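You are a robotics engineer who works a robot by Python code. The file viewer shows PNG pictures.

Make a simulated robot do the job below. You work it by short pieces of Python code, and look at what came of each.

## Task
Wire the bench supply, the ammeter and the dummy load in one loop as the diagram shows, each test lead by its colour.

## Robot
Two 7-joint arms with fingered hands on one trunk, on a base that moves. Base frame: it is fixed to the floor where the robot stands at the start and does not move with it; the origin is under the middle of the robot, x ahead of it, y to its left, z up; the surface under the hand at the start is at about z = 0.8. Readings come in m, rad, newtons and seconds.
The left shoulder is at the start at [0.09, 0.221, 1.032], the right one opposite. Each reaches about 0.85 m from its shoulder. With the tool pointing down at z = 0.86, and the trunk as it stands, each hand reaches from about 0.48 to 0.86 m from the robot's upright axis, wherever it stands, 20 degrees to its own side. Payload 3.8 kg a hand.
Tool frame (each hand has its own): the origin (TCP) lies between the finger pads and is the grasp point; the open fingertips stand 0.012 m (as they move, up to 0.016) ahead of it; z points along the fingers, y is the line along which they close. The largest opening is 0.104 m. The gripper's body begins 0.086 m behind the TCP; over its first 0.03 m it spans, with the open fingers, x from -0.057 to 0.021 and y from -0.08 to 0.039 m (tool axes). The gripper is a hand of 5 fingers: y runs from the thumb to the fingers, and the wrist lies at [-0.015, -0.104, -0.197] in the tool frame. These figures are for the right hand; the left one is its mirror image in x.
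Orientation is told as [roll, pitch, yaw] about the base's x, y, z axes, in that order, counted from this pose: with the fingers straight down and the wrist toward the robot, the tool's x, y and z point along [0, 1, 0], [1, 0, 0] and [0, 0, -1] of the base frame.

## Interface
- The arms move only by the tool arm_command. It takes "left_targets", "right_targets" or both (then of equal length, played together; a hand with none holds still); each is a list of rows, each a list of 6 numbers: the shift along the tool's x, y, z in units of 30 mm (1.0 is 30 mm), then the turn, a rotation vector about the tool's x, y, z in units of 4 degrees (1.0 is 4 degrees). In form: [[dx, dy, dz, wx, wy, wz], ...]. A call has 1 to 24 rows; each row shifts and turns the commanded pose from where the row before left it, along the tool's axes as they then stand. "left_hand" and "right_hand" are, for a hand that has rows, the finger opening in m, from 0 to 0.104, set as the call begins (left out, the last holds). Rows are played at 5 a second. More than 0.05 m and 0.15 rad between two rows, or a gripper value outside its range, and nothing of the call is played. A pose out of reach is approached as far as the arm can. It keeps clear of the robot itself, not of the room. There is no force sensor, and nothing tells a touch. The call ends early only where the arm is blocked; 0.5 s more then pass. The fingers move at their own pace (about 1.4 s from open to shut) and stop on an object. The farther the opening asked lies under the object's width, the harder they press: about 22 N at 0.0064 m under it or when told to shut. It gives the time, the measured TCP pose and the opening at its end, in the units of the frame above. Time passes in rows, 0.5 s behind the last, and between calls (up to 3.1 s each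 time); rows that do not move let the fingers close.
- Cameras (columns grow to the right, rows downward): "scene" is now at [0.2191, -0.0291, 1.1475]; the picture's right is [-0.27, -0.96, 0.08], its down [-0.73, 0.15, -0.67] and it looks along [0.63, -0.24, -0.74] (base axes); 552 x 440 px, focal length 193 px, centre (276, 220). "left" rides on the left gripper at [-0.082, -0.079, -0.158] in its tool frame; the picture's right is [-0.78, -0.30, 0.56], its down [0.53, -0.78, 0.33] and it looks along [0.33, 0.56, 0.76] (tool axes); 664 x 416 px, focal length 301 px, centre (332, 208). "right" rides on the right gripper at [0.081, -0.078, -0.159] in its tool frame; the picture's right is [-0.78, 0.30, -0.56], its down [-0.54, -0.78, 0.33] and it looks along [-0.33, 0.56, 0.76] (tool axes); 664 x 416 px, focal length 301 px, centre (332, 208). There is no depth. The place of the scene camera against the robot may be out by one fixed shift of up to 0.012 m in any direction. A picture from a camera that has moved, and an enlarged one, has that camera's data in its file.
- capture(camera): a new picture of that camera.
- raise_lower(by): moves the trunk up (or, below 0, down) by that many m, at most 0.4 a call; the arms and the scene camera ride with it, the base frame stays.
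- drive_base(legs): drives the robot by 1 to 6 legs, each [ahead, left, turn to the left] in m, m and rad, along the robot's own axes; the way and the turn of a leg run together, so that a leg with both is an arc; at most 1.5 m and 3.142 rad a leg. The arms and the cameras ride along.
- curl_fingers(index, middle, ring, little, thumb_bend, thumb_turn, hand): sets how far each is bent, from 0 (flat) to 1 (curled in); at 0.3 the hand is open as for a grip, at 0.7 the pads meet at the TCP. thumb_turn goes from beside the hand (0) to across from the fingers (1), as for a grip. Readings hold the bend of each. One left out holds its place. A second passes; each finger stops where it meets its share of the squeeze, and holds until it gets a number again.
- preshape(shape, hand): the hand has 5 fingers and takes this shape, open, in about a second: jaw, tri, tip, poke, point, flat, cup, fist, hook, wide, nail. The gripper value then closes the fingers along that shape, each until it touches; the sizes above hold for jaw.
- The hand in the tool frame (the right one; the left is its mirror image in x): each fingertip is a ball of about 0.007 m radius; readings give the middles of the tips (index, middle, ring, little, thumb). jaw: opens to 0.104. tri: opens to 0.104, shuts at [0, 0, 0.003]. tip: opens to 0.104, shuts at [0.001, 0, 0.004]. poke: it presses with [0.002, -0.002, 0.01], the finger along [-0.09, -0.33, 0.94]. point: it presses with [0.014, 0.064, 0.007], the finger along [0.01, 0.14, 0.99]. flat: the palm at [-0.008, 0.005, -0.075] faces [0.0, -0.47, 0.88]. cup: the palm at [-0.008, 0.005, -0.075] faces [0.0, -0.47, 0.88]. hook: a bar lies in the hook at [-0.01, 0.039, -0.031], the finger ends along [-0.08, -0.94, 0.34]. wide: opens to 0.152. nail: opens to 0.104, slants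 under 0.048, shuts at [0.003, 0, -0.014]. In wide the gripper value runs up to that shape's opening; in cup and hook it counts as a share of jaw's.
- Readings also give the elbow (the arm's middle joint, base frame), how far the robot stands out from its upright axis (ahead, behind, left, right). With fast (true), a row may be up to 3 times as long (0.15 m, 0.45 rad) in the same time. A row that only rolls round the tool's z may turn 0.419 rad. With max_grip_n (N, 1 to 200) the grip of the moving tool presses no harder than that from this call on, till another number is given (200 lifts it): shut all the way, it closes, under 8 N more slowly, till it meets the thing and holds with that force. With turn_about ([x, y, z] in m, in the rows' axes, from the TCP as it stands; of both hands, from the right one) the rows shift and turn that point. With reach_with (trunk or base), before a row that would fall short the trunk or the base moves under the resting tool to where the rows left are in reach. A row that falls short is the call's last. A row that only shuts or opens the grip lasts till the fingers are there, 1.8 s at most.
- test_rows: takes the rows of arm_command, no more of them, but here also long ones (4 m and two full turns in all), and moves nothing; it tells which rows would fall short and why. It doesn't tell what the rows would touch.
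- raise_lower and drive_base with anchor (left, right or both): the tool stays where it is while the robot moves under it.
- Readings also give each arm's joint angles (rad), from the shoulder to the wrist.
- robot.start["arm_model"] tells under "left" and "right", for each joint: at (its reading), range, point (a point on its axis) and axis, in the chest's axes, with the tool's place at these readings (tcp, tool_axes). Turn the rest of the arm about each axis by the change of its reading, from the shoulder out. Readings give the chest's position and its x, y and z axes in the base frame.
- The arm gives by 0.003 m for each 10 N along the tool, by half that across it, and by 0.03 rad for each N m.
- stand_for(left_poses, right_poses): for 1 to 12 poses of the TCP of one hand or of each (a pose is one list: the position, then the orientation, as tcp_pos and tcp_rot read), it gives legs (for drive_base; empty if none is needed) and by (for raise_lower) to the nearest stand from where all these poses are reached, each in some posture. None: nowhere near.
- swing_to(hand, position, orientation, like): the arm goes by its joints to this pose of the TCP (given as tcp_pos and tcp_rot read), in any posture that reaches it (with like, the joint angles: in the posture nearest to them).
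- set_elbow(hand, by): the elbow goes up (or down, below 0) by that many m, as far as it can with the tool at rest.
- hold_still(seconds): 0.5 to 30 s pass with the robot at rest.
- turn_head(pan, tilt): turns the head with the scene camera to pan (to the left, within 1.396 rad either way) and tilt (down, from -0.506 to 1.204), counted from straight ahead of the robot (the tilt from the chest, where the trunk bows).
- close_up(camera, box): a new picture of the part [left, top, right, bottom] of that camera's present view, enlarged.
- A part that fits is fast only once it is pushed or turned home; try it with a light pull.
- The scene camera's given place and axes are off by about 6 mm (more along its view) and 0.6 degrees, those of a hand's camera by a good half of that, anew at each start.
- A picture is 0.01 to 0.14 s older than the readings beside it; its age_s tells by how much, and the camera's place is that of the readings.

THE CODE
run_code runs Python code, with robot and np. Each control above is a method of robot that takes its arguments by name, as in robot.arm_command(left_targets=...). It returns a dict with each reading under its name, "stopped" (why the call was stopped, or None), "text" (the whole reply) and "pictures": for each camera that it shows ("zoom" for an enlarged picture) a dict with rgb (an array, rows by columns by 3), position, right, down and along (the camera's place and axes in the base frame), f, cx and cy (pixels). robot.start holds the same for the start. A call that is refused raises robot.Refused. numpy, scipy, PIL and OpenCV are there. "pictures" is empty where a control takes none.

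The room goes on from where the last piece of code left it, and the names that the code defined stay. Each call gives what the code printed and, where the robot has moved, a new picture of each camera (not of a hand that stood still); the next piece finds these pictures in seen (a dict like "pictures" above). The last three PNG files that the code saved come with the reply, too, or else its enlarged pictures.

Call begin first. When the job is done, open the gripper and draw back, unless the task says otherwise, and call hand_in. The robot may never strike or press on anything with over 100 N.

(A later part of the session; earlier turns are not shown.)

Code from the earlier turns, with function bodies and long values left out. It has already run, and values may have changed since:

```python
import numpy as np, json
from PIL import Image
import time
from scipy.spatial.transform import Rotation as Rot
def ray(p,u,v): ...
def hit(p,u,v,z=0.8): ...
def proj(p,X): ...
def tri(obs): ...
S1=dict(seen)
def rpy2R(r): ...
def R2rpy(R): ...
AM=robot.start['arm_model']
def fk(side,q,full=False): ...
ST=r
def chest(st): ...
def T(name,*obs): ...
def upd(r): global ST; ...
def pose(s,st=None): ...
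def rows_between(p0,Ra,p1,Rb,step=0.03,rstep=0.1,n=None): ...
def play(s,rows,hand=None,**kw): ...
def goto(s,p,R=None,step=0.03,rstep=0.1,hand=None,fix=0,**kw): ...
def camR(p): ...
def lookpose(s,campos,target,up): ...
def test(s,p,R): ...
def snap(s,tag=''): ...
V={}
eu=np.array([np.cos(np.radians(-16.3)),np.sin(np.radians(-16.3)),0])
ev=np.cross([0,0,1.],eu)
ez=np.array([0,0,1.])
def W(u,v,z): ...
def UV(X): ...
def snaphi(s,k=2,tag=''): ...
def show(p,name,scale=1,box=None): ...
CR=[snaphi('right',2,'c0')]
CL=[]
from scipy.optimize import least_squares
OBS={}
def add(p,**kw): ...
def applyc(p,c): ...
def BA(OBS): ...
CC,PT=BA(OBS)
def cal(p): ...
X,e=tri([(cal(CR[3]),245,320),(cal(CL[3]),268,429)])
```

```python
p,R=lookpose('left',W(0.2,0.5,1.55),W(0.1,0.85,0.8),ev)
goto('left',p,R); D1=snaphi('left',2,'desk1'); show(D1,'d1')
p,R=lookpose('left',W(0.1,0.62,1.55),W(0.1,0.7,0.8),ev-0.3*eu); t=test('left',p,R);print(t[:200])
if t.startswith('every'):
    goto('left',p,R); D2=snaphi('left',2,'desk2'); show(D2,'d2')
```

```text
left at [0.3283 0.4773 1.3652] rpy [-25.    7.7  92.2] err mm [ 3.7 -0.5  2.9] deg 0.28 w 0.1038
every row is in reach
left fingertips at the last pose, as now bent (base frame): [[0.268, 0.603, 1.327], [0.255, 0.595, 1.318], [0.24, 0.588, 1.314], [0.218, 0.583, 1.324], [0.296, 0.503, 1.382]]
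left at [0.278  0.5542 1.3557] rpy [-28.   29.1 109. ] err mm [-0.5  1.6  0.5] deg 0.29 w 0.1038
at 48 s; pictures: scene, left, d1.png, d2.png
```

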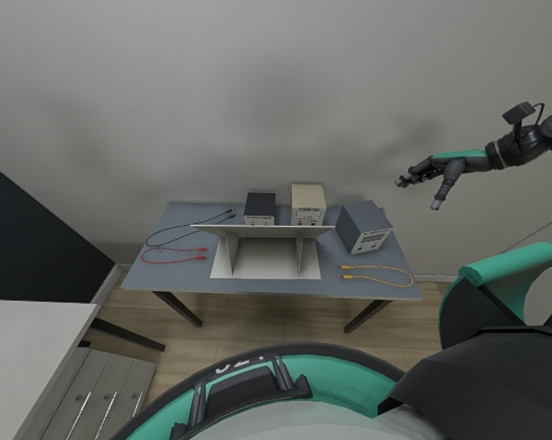

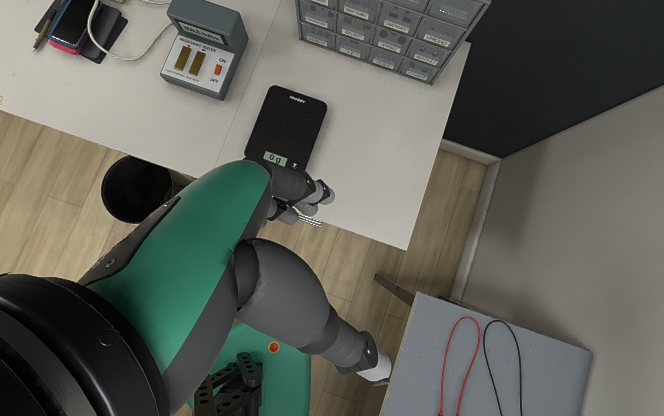

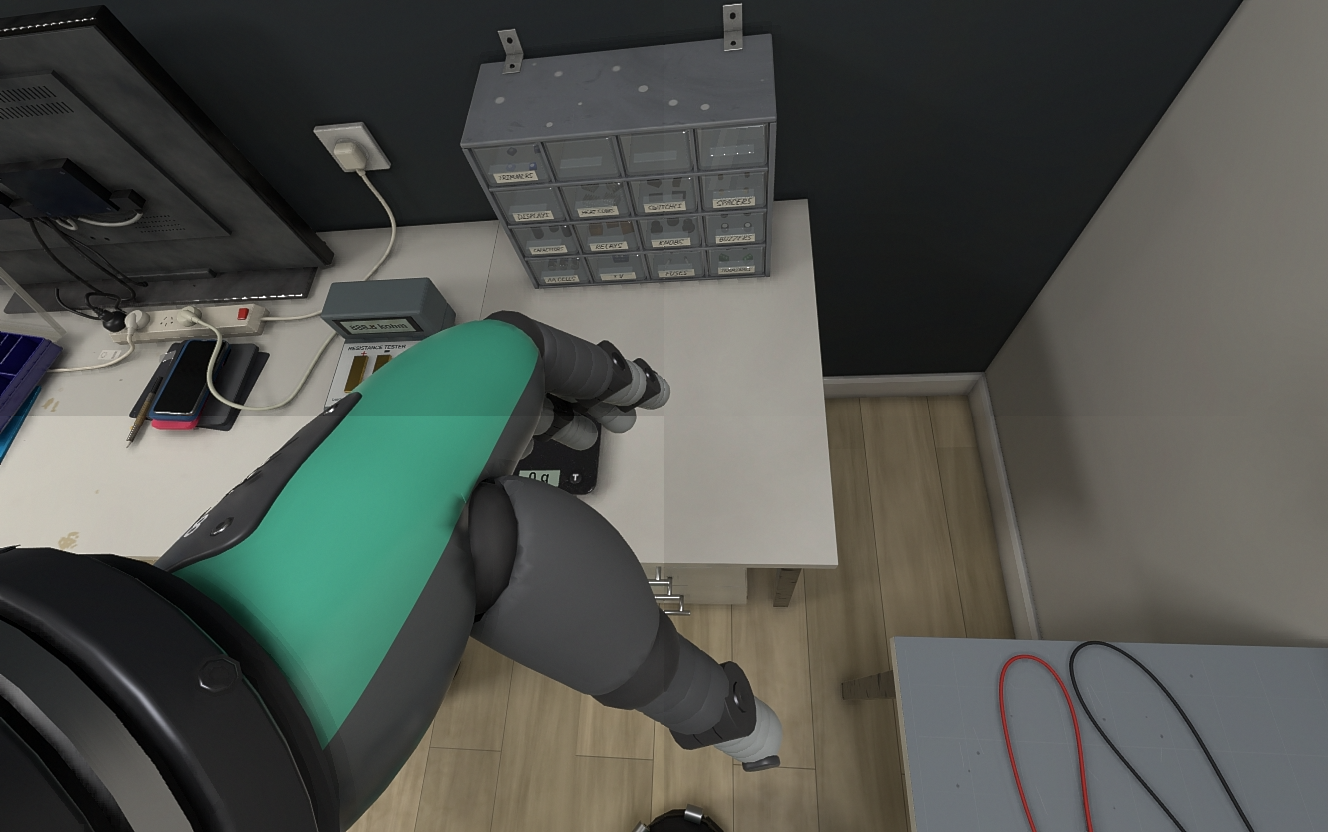

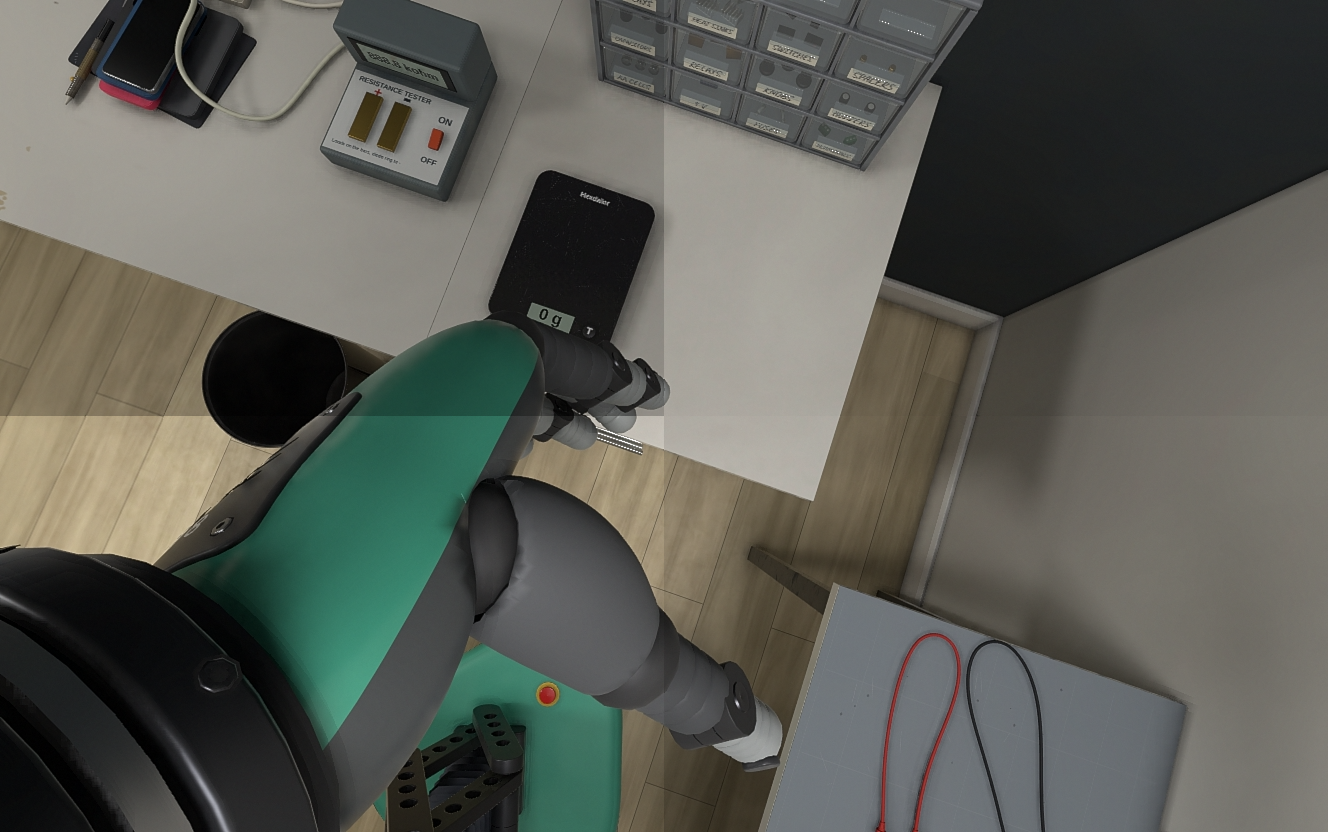

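```python
d1,d2=cal(D1),cal(D2)
for n,a,b in (('desk corner',(837,565),(814,500)),('desk back corner',(808,199),(942,86)),('cab R',(769,276),(864,169)),('cab L',(536,288),(600,80)),('bench FL',(894,636),(838,585)),('scaleT',(576,478),(590,331))):
    X,e=tri([(d1,*a),(d2,*b)]);print(n,UV(X),e)
for n,uv in dict(scFL=(487,312),scBL=(545,168),scBR=(657,205),tsFL=(320,160),tsFR=(447,201),edge=(0,220),ph=(200,127)).items(): print(n,UV(hit(d2,*uv,0.76)))
print('bin',UV(hit(d2,202,380,0.3)),UV(hit(d2,270,447,0.3)))
def ik(side,p,R,q0,it=60):
    rng=np.array(AM[side]['range']); q=np.clip(np.array(q0,float),rng[:,0],rng[:,1]); mid=rng.mean(1); half=(rng[:,1]-rng[:,0])/2
    for i in range(it):
        pos,Rt,P,A=fk(side,q,True)
        e=np.concatenate([p-pos,0.25*Rot.from_matrix(R@Rt.T).as_rotvec()])
        J=np.vstack([np.cross(A,pos-P).T,0.25*A.T])
        x=(q-mid)/half
        w=np.where(np.abs(x)>0.985,0.05,1.0)
        Jw=J*w; Ji=(w[:,None])*(Jw.T@np.linalg.inv(Jw@Jw.T+1e-4*np.eye(6)))
        g=-0.5*x**5 if i<it-10 else 0*x
        dq=Ji@e+(np.eye(7)-np.linalg.pinv(J)@J)@g
        m=np.abs(dq).max()
        if m>0.4: dq*=0.4/m
        q=np.clip(q+dq,rng[:,0],rng[:,1])
    pos,Rt,P,A=fk(side,q,True)
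    err=np.linalg.norm(p-pos)+0.25*Rot.from_matrix(R@Rt.T).magnitude()
    return q,err,np.min(np.minimum(q-rng[:,0],rng[:,1]-q)),P
def chestpose(bu,bv,hdeg,h):
    # h: 0 = start height, 1 = top (rough interpolation)
    a=np.radians(hdeg-16.3); Rz=Rot.from_euler('z',a).as_matrix()
    c=np.array([0.053-0.081*h,0,1.0435+0.333*h]); return W(bu,bv,0)+Rz@c, Rz@Rot.from_euler('y',0.286*(1-h)).as_matrix()
def iks(side,p,R,ch,n=10,seed=0,seeds=()):
    c,C=ch; rs=np.random.RandomState(seed); rng=np.array(AM[side]['range']); out=[]
    for k in range(n+len(seeds)):
        q0=seeds[k] if k<len(seeds) else rs.uniform(rng[:,0],rng[:,1])*0.8+0.2*rng.mean(1)
        q,err,mg,P=ik(side,C.T@(p-c),C.T@R,q0,40)
        if err<0.002 and not any(np.abs(q-o[0]).max()<0.5 for o in out): out.append((q,mg,UV(c+C@P[3])))
    return sorted(out,key=lambda o:-o[1])
def axesR(y,z):
    z=z/np.linalg.norm(z);y=y-z*(y@z);y/=np.linalg.norm(y);return np.array([np.cross(y,z),y,z]).T
bt=(PT['bTL']+PT['bTR']-PT['bBL']-PT['bBR'])/2;print(np.linalg.norm(bt));bt/=np.linalg.norm(bt);bn=np.cross(ev,bt);print(UV(bt),UV(bn))
def boardgrasp(side,s=0.19,a=25,depth=0.035):
    sg=1 if side=='left' else -1
    p=(PT['bBL'] if sg>0 else PT['bBR'])+bt*s-sg*ev*depth-bn*0.002
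    return p,axesR(bn,-sg*ev*np.cos(np.radians(a))-bt*np.sin(np.radians(a)))
t0=time.time()
for bu,h in ((0,0.5),(-0.1,0.5),(-0.1,0.1),(-0.15,0.3)):
    for s in ('left','right'):
        p,R=boardgrasp(s)
        for q,mg,el in iks(s,p,R,chestpose(bu,0.04,0,h),5,seeds=[ST[s+'_joint angles']])[:3]: print(bu,h,s,np.round(q,2),round(mg,2),el)
print(time.time()-t0, ST['left_joint angles'],ST['right_joint angles'])
```

```text
desk corner [0.3161 0.6657 0.755 ] [0.0006, 0.0006]
desk back corner [0.3355 1.3007 0.7454] [0.0028, 0.0028]
cab R [0.2583 1.1358 0.7517] [0.0015, 0.0015]
cab L [-0.1294  1.1277  0.7758] [0.0021, 0.0021]
bench FL [0.3624 0.5737 0.8002] [0.0015, 0.0015]
scaleT [-0.032   0.7866  0.7798] [0.0006, 0.0006]
scFL [-0.1743  0.7725  0.76  ]
scBL [-0.1664  0.9888  0.76  ]
scBR [-0.004  0.987  0.76 ]
tsFL [-0.4587  0.9026  0.76  ]
tsFR [-0.2769  0.9018  0.76  ]
edge [-0.8225  0.6917  0.76  ]
ph [-0.6275  0.8956  0.76  ]
bin [-0.8342  0.5437  0.3   ] [-0.6532  0.4568  0.3   ]
0.2984500632495814
[-0.5052  0.0007  0.863 ] [0.863  0.     0.5052]
0 0.5 left [ 0.97  1.36 -1.43  1.9   0.83  0.55  1.23] 0.62 [0.1195 0.5408 1.1476]
0 0.5 left [ 0.03  0.25  0.26  1.9   1.68 -0.99 -0.36] 0.62 [0.0482 0.3399 0.9219]
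0 0.5 left [ 1.96 -0.22  2.57  1.9   2.48  2.01  1.35] 0.0 [0.3376 0.214  1.2511]
0 0.5 right [ 1.03  1.36 -1.51  1.9   0.86  0.56  1.2 ] 0.62 [ 0.1225 -0.4606  1.1496]
0 0.5 right [ 0.02  0.25  0.26  1.9   1.69 -0.99 -0.37] 0.62 [ 0.0465 -0.2593  0.9217]
0 0.5 right [ 1.1   1.36 -1.59  1.9  -2.26 -0.57 -1.96] 0.61 [ 0.1248 -0.4606  1.1527]
-0.1 0.5 left [ 1.16  1.1  -1.49  1.52  0.62  0.55  1.53] 1.0 [0.0888 0.5071 1.1222]
-0.1 0.5 left [ 0.39  0.22  0.19  1.52  1.61 -1.03 -0.42] 0.62 [0.048  0.3298 0.9361]
-0.1 0.5 left [ 1.9  -0.15  2.57  1.52  2.51  1.76  1.53] 0.0 [0.2421 0.2323 1.2353]
-0.1 0.5 right [ 1.2   1.09 -1.56  1.52  0.68  0.56  1.49] 1.0 [ 0.0918 -0.4269  1.1264]
-0.1 0.5 right [ 0.38  0.22  0.19  1.52  1.62 -1.02 -0.42] 0.62 [ 0.0464 -0.2493  0.9352]
-0.1 0.5 right [ 1.41  1.08 -1.83  1.52 -2.27 -0.62 -1.76] 0.59 [ 0.1043 -0.4254  1.1483]
-0.1 0.1 left [ 1.53  1.34 -1.48  1.87  0.46  0.33  1.86] 0.64 [0.074  0.539  1.0417]
-0.1 0.1 left [ 0.53  0.35  0.19  1.87  1.49 -1.02  0.06] 0.64 [0.0851 0.3675 0.8132]
-0.1 0.1 left [ 2.46 -0.22  2.57  1.87  2.34  1.77  1.6 ] 0.0 [0.2312 0.2144 1.2166]
-0.1 0.1 right [ 0.52  0.35  0.19  1.87  1.49 -1.02  0.06] 0.64 [ 0.0829 -0.2871  0.812 ]
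-0.1 0.1 right [ 1.57  1.34 -1.54  1.87  0.51  0.34  1.81] 0.64 [ 0.0747 -0.4591  1.044 ]
-0.1 0.1 right [ 2.45 -0.22  2.57  1.87  2.35  1.77  1.6 ] 0.0 [ 0.2322 -0.1325  1.2147]
-0.15 0.3 left [ 1.35  1.08 -1.46  1.5   0.43  0.47  1.81] 1.02 [0.068  0.505  1.0727]
-0.15 0.3 left [ 0.61  0.25  0.16  1.5   1.52 -1.03 -0.24] 0.65 [0.0567 0.3373 0.8889]
-0.15 0.3 left [ 2.12 -0.15  2.57  1.5   2.44  1.67  1.64] 0.0 [0.1999 0.2334 1.2107]
-0.15 0.3 right [ 1.47  1.08 -1.61  1.5   0.58  0.49  1.7 ] 0.95 [ 0.0727 -0.4251  1.0854]
-0.15 0.3 right [ 0.6   0.25  0.16  1.5   1.53 -1.03 -0.25] 0.65 [ 0.0549 -0.2569  0.8876]
-0.15 0.3 right [ 2.11 -0.16  2.57  1.5   2.45  1.67  1.63] 0.0 [ 0.2003 -0.152   1.2091]
1.1081900596618652 [1.497, 2.08, -0.977, 2.023, 1.55, -1.709, 2.103] [2.149, 1.997, -2.009, 1.824, -1.278, 1.234, -3.012]
at 48 s; pictures: none, as the robot has not moved
```

```python
for uv in ((1003,685),(1006,835),(1060,700)): print(UV(hit(V[-1.2],uv[0]/2,uv[1]/2,0)))
print('door',UV(hit(cal(CL[2]),1075,290,0)),UV(hit(cal(CL[2]),1328,500,0)))
print('legs',UV(hit(d1,845,692,0)),UV(hit(S1['scene'],346,333,0)),UV(hit(S1['scene'],200,326,0)))
ch=chest(ST)
for s,sg in (('left',1),('right',-1)):
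    p,R=boardgrasp(s); Rz=Rot.from_euler('z',16.3,degrees=True).as_matrix()
    R=Rz@R; p=np.array([0.52,sg*0.30,1.28])
    sol=iks(s,p,R,ch,0,seeds=[[1.16,1.1,-1.49,1.52,0.62,0.55,1.53]]); print(s,sol,np.degrees(R2rpy(R)))
    r=upd(robot.swing_to(hand=s,position=p.tolist(),orientation=R2rpy(R).tolist(),like=sol[0][0].tolist()))
    print(r[s+'_tcp_pos'],r[s+'_joint angles'],r[s+'_elbow'])
```

```text
[-0.9229 -1.3198 -0.    ]
[-0.9037 -0.8561  0.    ]
[-1.0702 -1.3778  0.    ]
door [ 0.2501 -1.4407  0.    ] [-0.5523 -1.4205  0.    ]
legs [0.4109 0.533  0.    ] [ 0.3805 -0.4743  0.    ] [0.4167 0.5309 0.    ]
left [(array([ 1.1643,  1.4374, -1.3705,  1.5945,  0.2164,  0.6816,  2.1299]), np.float64(0.8720916501370168), array([-0.0722,  0.5066,  1.3547]))] [-65.0071 -30.3425   0.    ]
[0.5201, 0.2996, 1.2797] [1.187, 1.442, -1.401, 1.6, 0.234, 0.681, 2.117] [0.0742, 0.5097, 1.3569]
right [(array([ 1.164 ,  1.4368, -1.3705,  1.5956,  0.2175,  0.6804,  2.1289]), np.float64(0.8730238668448944), array([ 0.2123, -0.4659,  1.3548]))] [ 64.9929 -30.3425   0.    ]
[0.5205, -0.3, 1.2839] [1.307, 1.45, -1.51, 1.606, 0.243, 0.686, 2.122] [0.071, -0.5066, 1.3568]
at 57 s; pictures: scene, right, left
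```

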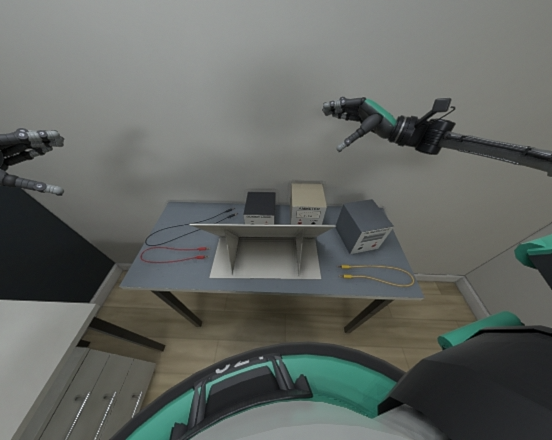

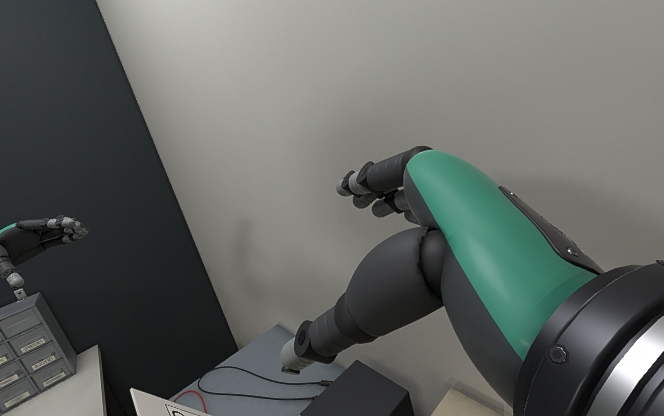

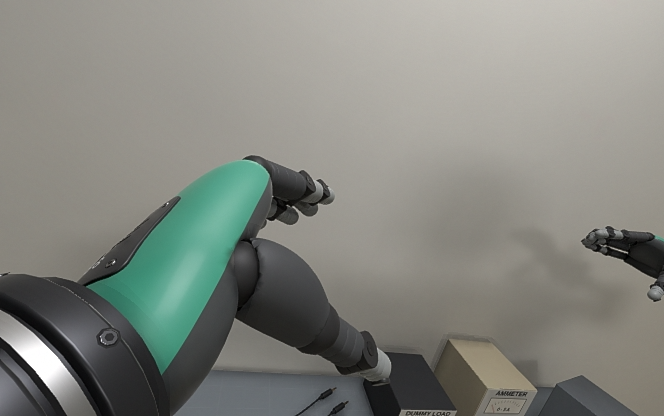

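```python
def basepose(st=None):
    x,y,h=(st or ST)['robot x, y, heading']; p=UV(np.array([x,y,0])); return np.array([p[0],p[1],np.degrees(h)+16.3])
def drive_to(u,v,hdeg,order='tf',**kw):
    x,y,h=ST['robot x, y, heading']; T_=W(u,v,0); ht=np.radians(hdeg-16.3); dh=(ht-h+np.pi)%(2*np.pi)-np.pi
    hh=h+dh if order=='tf' else h
    d=np.array([T_[0]-x,T_[1]-y]); a=d@[np.cos(hh),np.sin(hh)]; l=d@[-np.sin(hh),np.cos(hh)]
    tl=[[0,0,float(dh)]] if abs(dh)>0.004 else []; ml=[[float(a),float(l),0]] if np.hypot(a,l)>0.002 else []
    r=upd(robot.drive_base(legs=tl+ml if order=='tf' else ml+tl,**kw)); print('base',basepose()); return r
drive_to(-0.08,0.04,0)
CH=[(ST['trunk travel left (down, up)'],ST['chest position'],ST['chest axes'],ST['robot x, y, heading'])]
upd(robot.raise_lower(by=-0.08));CH.append((ST['trunk travel left (down, up)'],ST['chest position'],ST['chest axes'],ST['robot x, y, heading']))
upd(robot.raise_lower(by=-0.08));CH.append((ST['trunk travel left (down, up)'],ST['chest position'],ST['chest axes'],ST['robot x, y, heading']))
upd(robot.turn_head(pan=0,tilt=0.7))
for c in CH: print(c[0],UV(np.array(c[1])),np.arcsin(-c[2][0][2]))
print(ST['text'])
```

```text
base [-0.0795  0.0417 -0.0866]
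[-0.438, 0.018] [-0.1111  0.041   1.3687] 0.0008000000853333579
[-0.358, 0.098] [-0.1022  0.0406  1.2858] 0.02790362087497983
[-0.278, 0.178] [-0.0869  0.0407  1.208 ] 0.08309559447852098
time: 64.1
left_tcp_pos: [0.5174, 0.2053, 1.1212]
left_tcp_rot: [-1.138, -0.529, -0.277]
left_width: 0.1038
left_shape: jaw
left_bend: [0.3, 0.3, 0.3, 0.3, 0.3, 0.97]
left_fingertips: [[-0.0054, 0.0583, 0.0033], [0.0116, 0.0592, 0.0037], [0.0277, 0.0598, 0.0], [0.0429, 0.0577, -0.0191], [0.0006, -0.0593, 0.0022]]
left_joint angles: [0.571, 1.511, -0.665, 1.707, 0.171, 0.656, 2.173]
left_elbow: [0.1433, 0.533, 1.1847]
right_tcp_pos: [0.3507, -0.3722, 1.121]
right_tcp_rot: [1.134, -0.531, -0.277]
right_width: 0.1036
right_shape: jaw
right_bend: [0.3, 0.3, 0.3, 0.3, 0.3, 0.97]
right_fingertips: [[0.0055, 0.0575, 0.0032], [-0.0113, 0.0581, 0.0042], [-0.0279, 0.0598, 0.0], [-0.0425, 0.0567, -0.0187], [-0.0004, -0.0592, 0.0026]]
right_joint angles: [0.579, 1.51, -0.672, 1.702, 0.162, 0.665, 2.178]
right_elbow: [-0.1369, -0.4495, 1.1861]
trunk travel left (down, up): [-0.278, 0.178]
robot x, y, heading: [-0.0642, 0.062, -0.286]
stands out: [0.596, 0.381, 0.568, 0.568]
chest position: [-0.0716, 0.0634, 1.2081]
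chest axes: [[0.9571, -0.2774, -0.0834], [0.2784, 0.9605, 0.0], [0.0801, -0.0232, 0.9965]]
head pan, tilt: [0.0, 0.7]
at 64 s; pictures: scene, right, left
```

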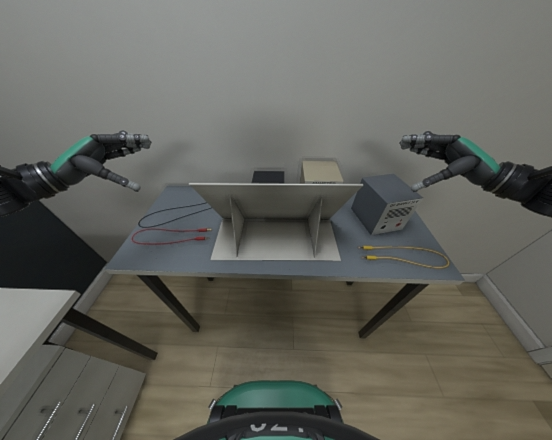

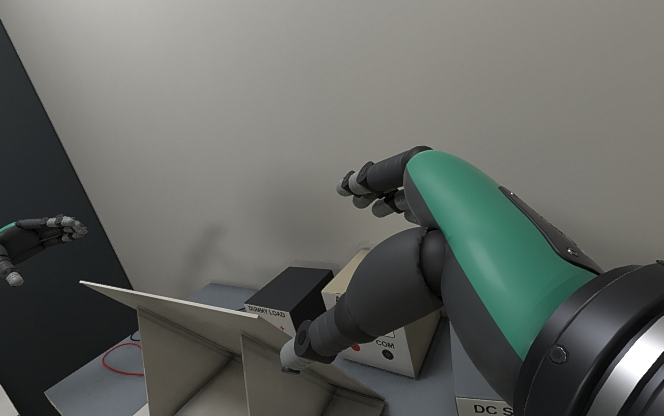

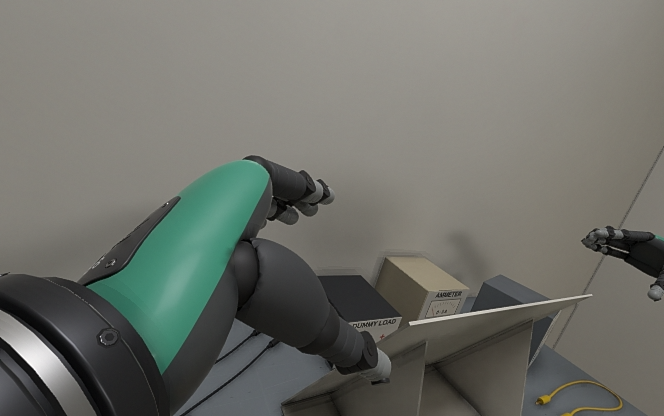

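```python
from PIL import ImageDraw
def goto2(pl,Rl,pr,Rr,step=0.03,rstep=0.1,hands=None,**kw):
    a,A=pose('left');b,B=pose('right')
    n=max(len(rows_between(a,A,pl,Rl,step,rstep)),len(rows_between(b,B,pr,Rr,step,rstep)))
    L=rows_between(a,A,pl,Rl,n=n);Rr_=rows_between(b,B,pr,Rr,n=n)
    for i in range(0,n,24):
        ex={} if hands is None else dict(left_hand=hands,right_hand=hands)
        r=upd(robot.arm_command(left_targets=L[i:i+24],right_targets=Rr_[i:i+24],**ex,**kw))
        if r.get('stopped'): break
    for s,p,R in (('left',pl,Rl),('right',pr,Rr)):
        p0,Ra=pose(s); print(s,'uv',UV(p0),'err mm (uvz)',np.round(UV(p0-p)*1000,1),'deg',round(np.degrees(Rot.from_matrix(Ra.T@R).magnitude()),2),'w',ST[s+'_width'])
    return r
def overlay(p,pts,name,scale=1,box=None):
    q=cal(p); im=Image.fromarray(p['rgb']); ox=oy=0
    if box: im=im.crop(box); ox,oy=box[:2]
    im=im.resize((int(im.width*scale),int(im.height*scale)),Image.LANCZOS); d=ImageDraw.Draw(im)
    for k,X in pts.items():
        if (X-q['position'])@q['along']<0.02: continue
        u,v=(proj(q,X)-[ox,oy])*scale
        d.line([u-5,v,u+5,v],fill=(0,255,255));d.line([u,v-5,u,v+5],fill=(0,255,255));d.text((u+4,v+3),k,fill=(255,0,255))
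    im.save(name+'.png')
gl,GL=boardgrasp('left');gr,GR=boardgrasp('right')
goto2(gl-GL[:,2]*0.075,GL,gr-GR[:,2]*0.075,GR,hands=0.05)
a=snaphi('left',2);b=snaphi('right',2)
overlay(a,{**PT,'g':gl},'ol');overlay(b,{**PT,'g':gr},'or')
```

```text
left uv [0.4772 0.2848 1.0004] err mm (uvz) [ 1.2  1.5 -0.5] deg 0.37 w 0.0498
right uv [ 0.4739 -0.2008  0.9963] err mm (uvz) [-0.9  1.1 -1.8] deg 0.12 w 0.0495
at 66 s; pictures: scene, right, left, ol.png, or.png
```

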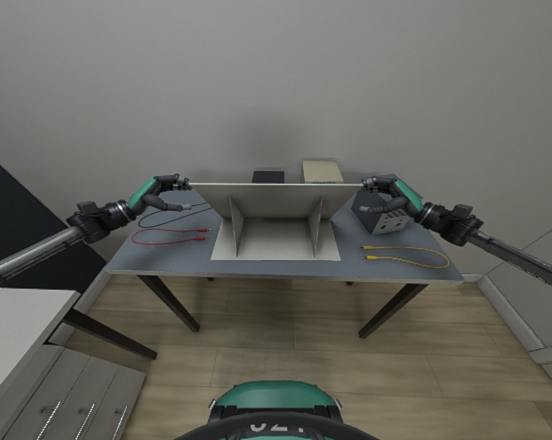

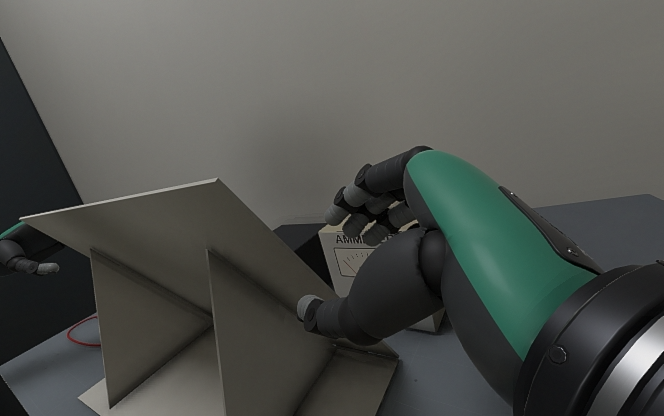

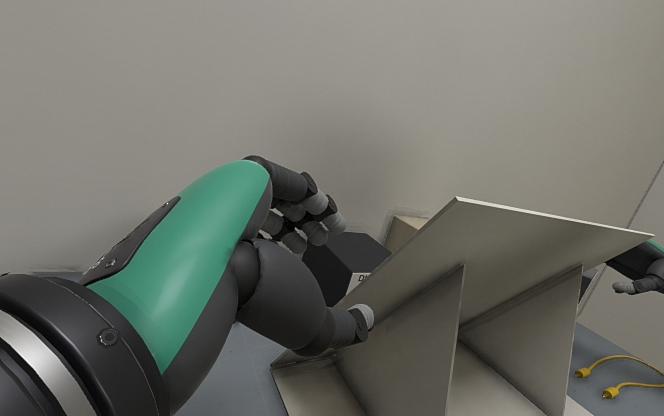

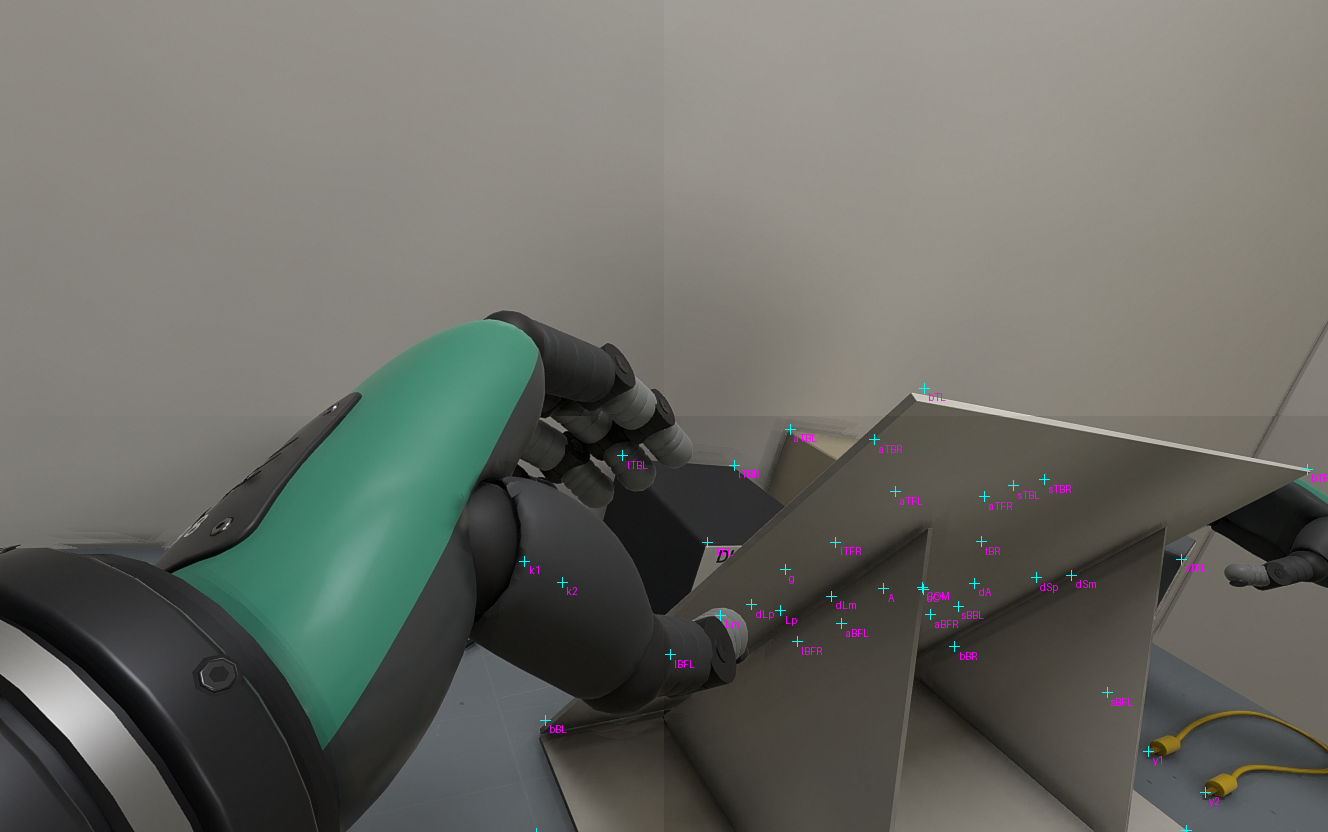

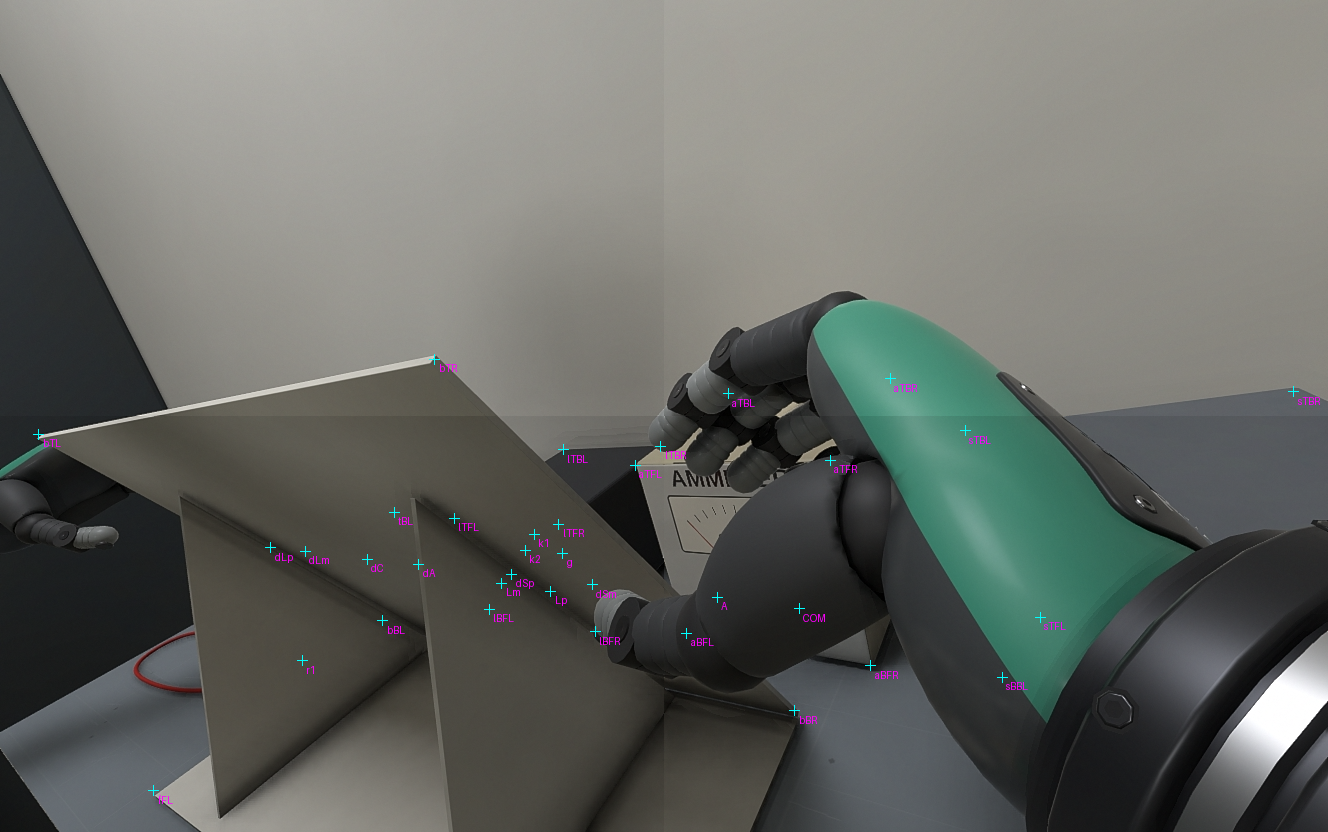

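```python
goto2(gl-bn*0.001,GL,gr,GR,step=0.012)
Z6=[0.0]*6
r=upd(robot.arm_command(left_targets=[Z6]*6,right_targets=[Z6]*6,left_hand=0.016,right_hand=0.016))
print(r['left_width'],r['right_width'],r['left_fingertips'],r['right_fingertips'])
r=upd(robot.arm_command(left_targets=[Z6]*5,right_targets=[Z6]*5,left_hand=0.0,right_hand=0.0))
print(r['text'])
print(UV(pose('left')[0]-gl),UV(pose('right')[0]-gr))
```

```text
left uv [0.489  0.2116 0.9722] err mm (uvz) [-2.1 -3.6 -0.8] deg 0.45 w 0.0498
right uv [ 0.4907 -0.1339  0.9699] err mm (uvz) [-0.1 -0.  -0.8] deg 0.12 w 0.0495
0.0168 0.0158 [[-0.0061, 0.0161, 0.0046], [0.0105, 0.0143, 0.0041], [0.0271, 0.0154, 0.0001], [0.0418, 0.0182, -0.0117], [-0.0006, -0.0162, 0.003]] [[0.0056, 0.0147, 0.0041], [-0.0115, 0.0154, 0.0037], [-0.0273, 0.0158, -0.0004], [-0.0418, 0.0173, -0.0116], [-0.0001, -0.0158, 0.0028]]
time: 72.3
left_tcp_pos: [0.5293, 0.0654, 0.9723]
left_tcp_rot: [-1.128, -0.534, -0.296]
left_width: 0.0027
left_shape: jaw
left_bend: [0.7, 0.7, 0.7, 0.71, 0.72, 1.0]
left_fingertips: [[-0.0061, 0.0086, 0.0021], [0.0117, 0.0072, 0.0035], [0.0269, 0.0076, 0.0003], [0.0424, 0.0076, -0.0121], [0.0004, -0.0041, 0.0018]]
left_joint angles: [0.618, 0.99, -0.831, 1.531, -0.051, 0.48, 1.976]
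left_elbow: [0.1992, 0.4573, 1.0619]
right_tcp_pos: [0.433, -0.2674, 0.9705]
right_tcp_rot: [1.135, -0.534, -0.283]
right_width: 0.0
right_shape: jaw
right_bend: [0.7, 0.71, 0.7, 0.71, 0.7, 1.0]
right_fingertips: [[0.0077, 0.0051, 0.0037], [-0.011, 0.0063, 0.0029], [-0.0281, 0.0055, 0.0008], [-0.0419, 0.0056, -0.012], [0.0015, -0.0072, 0.0037]]
right_joint angles: [0.606, 0.993, -0.822, 1.525, -0.028, 0.485, 1.955]
right_elbow: [-0.059, -0.4131, 1.0602]
left joints allow a turn about the tool's z of: [1.396, -0.524]
right joints allow a turn about the tool's z of: [0.524, -1.396]
trunk travel left (down, up): [-0.278, 0.178]
robot x, y, heading: [-0.0642, 0.062, -0.286]
stands out: [0.62, 0.381, 0.527, 0.528]
chest position: [-0.0721, 0.0619, 1.2086]
chest axes: [[0.9571, -0.2774, -0.0835], [0.2784, 0.9605, 0.0001], [0.0802, -0.0233, 0.9965]]
head pan, tilt: [0.0, 0.7]
[-0.0023 -0.004  -0.0012] [-0.0001 -0.0013 -0.0002]
at 72 s; pictures: scene, right, left
```

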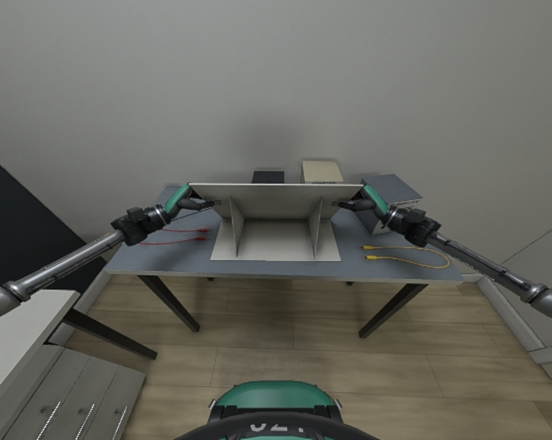

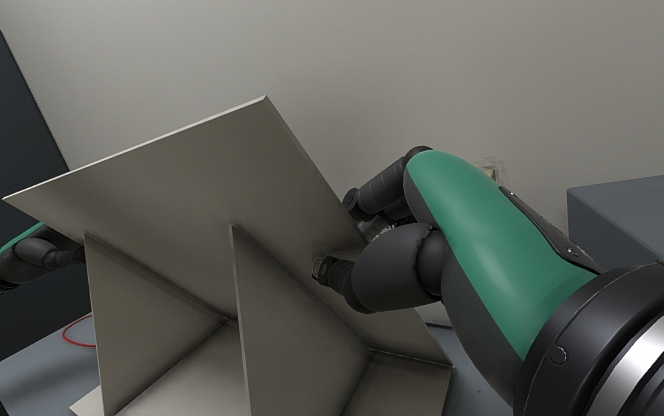

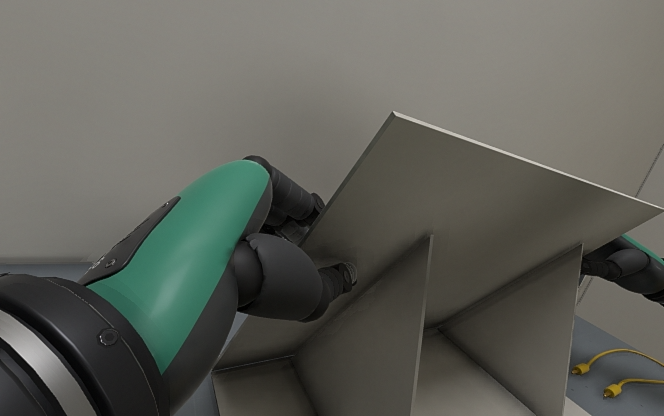

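```python
def zoom(s,box,tag=''):
    z=dict(robot.close_up(camera=s,box=[float(b) for b in box])['pictures']['zoom']); z['cam']=s; z['st']={k:v for k,v in ST.items() if k!='pictures'}; return z
def shift2(d,step=0.03,**kw):
    a,A=pose('left');b,B=pose('right'); return goto2(a+d,A,b+d,B,step=step,**kw)
za=zoom('scene',[180,160,372,280])
shift2(ez*0.005,step=0.002)
zb=zoom('scene',[180,160,372,280])
print(ST['left_fingertips'],ST['right_fingertips'])
show(np.hstack([za['rgb'],zb['rgb']]),'cmp')
show(np.abs(za['rgb'].astype(int)-zb['rgb']).clip(0,60).astype(np.uint8)*4,'diff')
```

```text
left uv [0.4898 0.212  0.9769] err mm (uvz) [ 0.1  0.7 -0.4] deg 0.32 w 0.0025
right uv [ 0.4905 -0.1351  0.9743] err mm (uvz) [-0.1  0.1 -1.2] deg 0.11 w 0.0
[[-0.0061, 0.0086, 0.0021], [0.0111, 0.0077, 0.0028], [0.0284, 0.008, 0.0], [0.0443, 0.0062, -0.0122], [0.0004, -0.0041, 0.0018]] [[0.0009, 0.0057, 0.0029], [-0.0102, 0.0057, 0.0036], [-0.0274, 0.0043, 0.0005], [-0.0419, 0.0035, -0.0133], [0.0015, -0.0072, 0.0037]]
at 73 s; pictures: scene, right, left, cmp.png, diff.png
```

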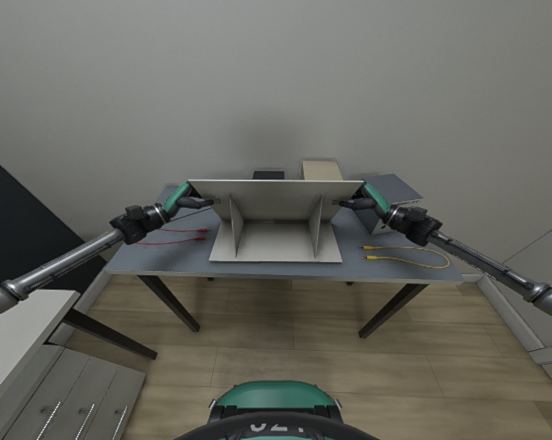

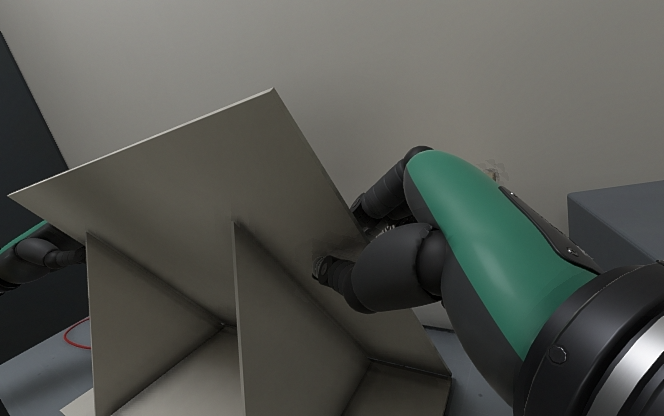

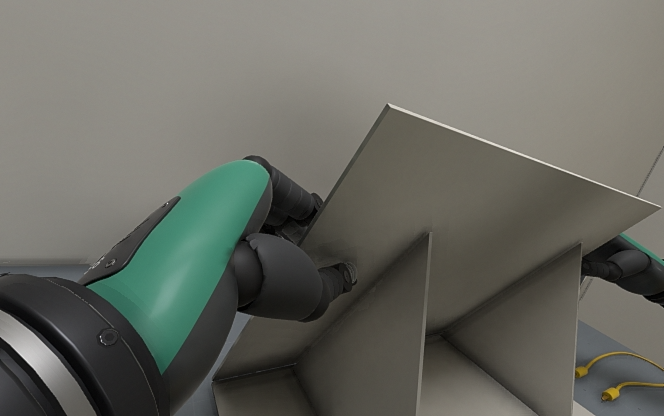

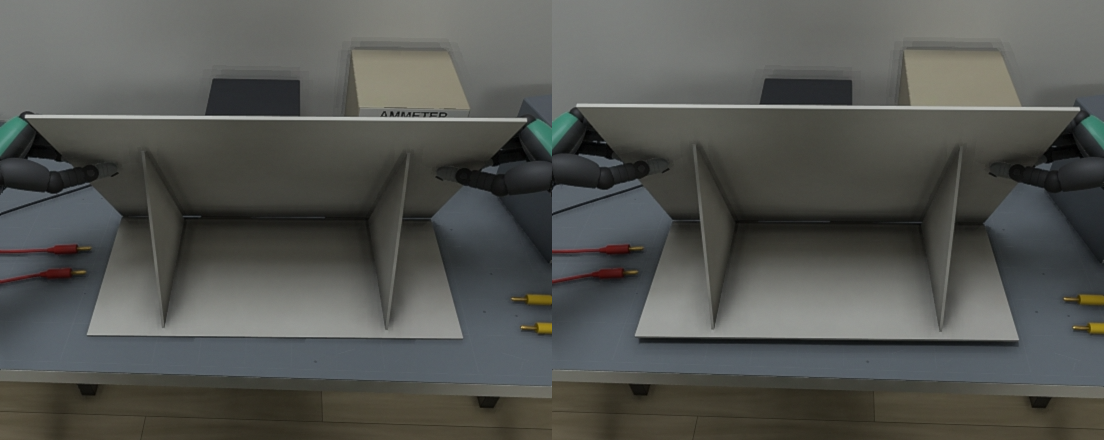

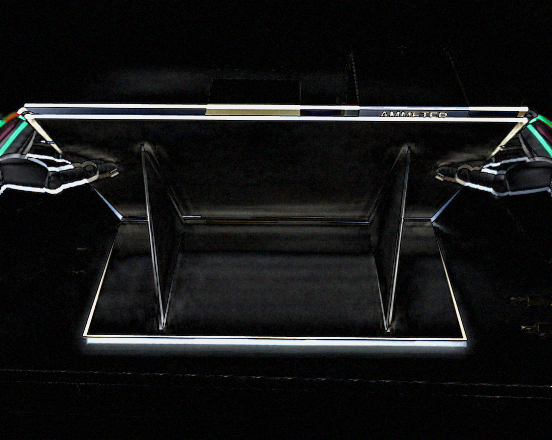

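```python
shift2(ez*0.04-eu*0.005,step=0.008)
za=zoom('scene',[180,150,372,270])
upd(robot.hold_still(seconds=4))
zb=zoom('scene',[180,150,372,270])
print(ST['left_fingertips'],ST['right_fingertips'])
show(np.hstack([za['rgb'],zb['rgb']]),'cmp')
a=snaphi('left',2);b=snaphi('right',2);show(a,'l');show(b,'r')
```

```text
left uv [0.4842 0.2131 1.0159] err mm (uvz) [-0.6  1.1 -1. ] deg 0.0 w 0.002
right uv [ 0.4846 -0.1356  1.0169] err mm (uvz) [-0.9 -0.6  2.6] deg 0.31 w 0.0
[[-0.006, 0.0073, 0.0038], [0.0103, 0.0069, 0.003], [0.0285, 0.0053, -0.0018], [0.0421, 0.0049, -0.0118], [-0.0008, -0.0043, 0.0023]] [[0.0047, 0.006, 0.0047], [-0.01, 0.0051, 0.002], [-0.0268, 0.0039, 0.0002], [-0.0419, 0.0035, -0.0133], [-0.0002, -0.0055, 0.0027]]
at 79 s; pictures: scene, right, left, cmp.png, l.png, r.png
```

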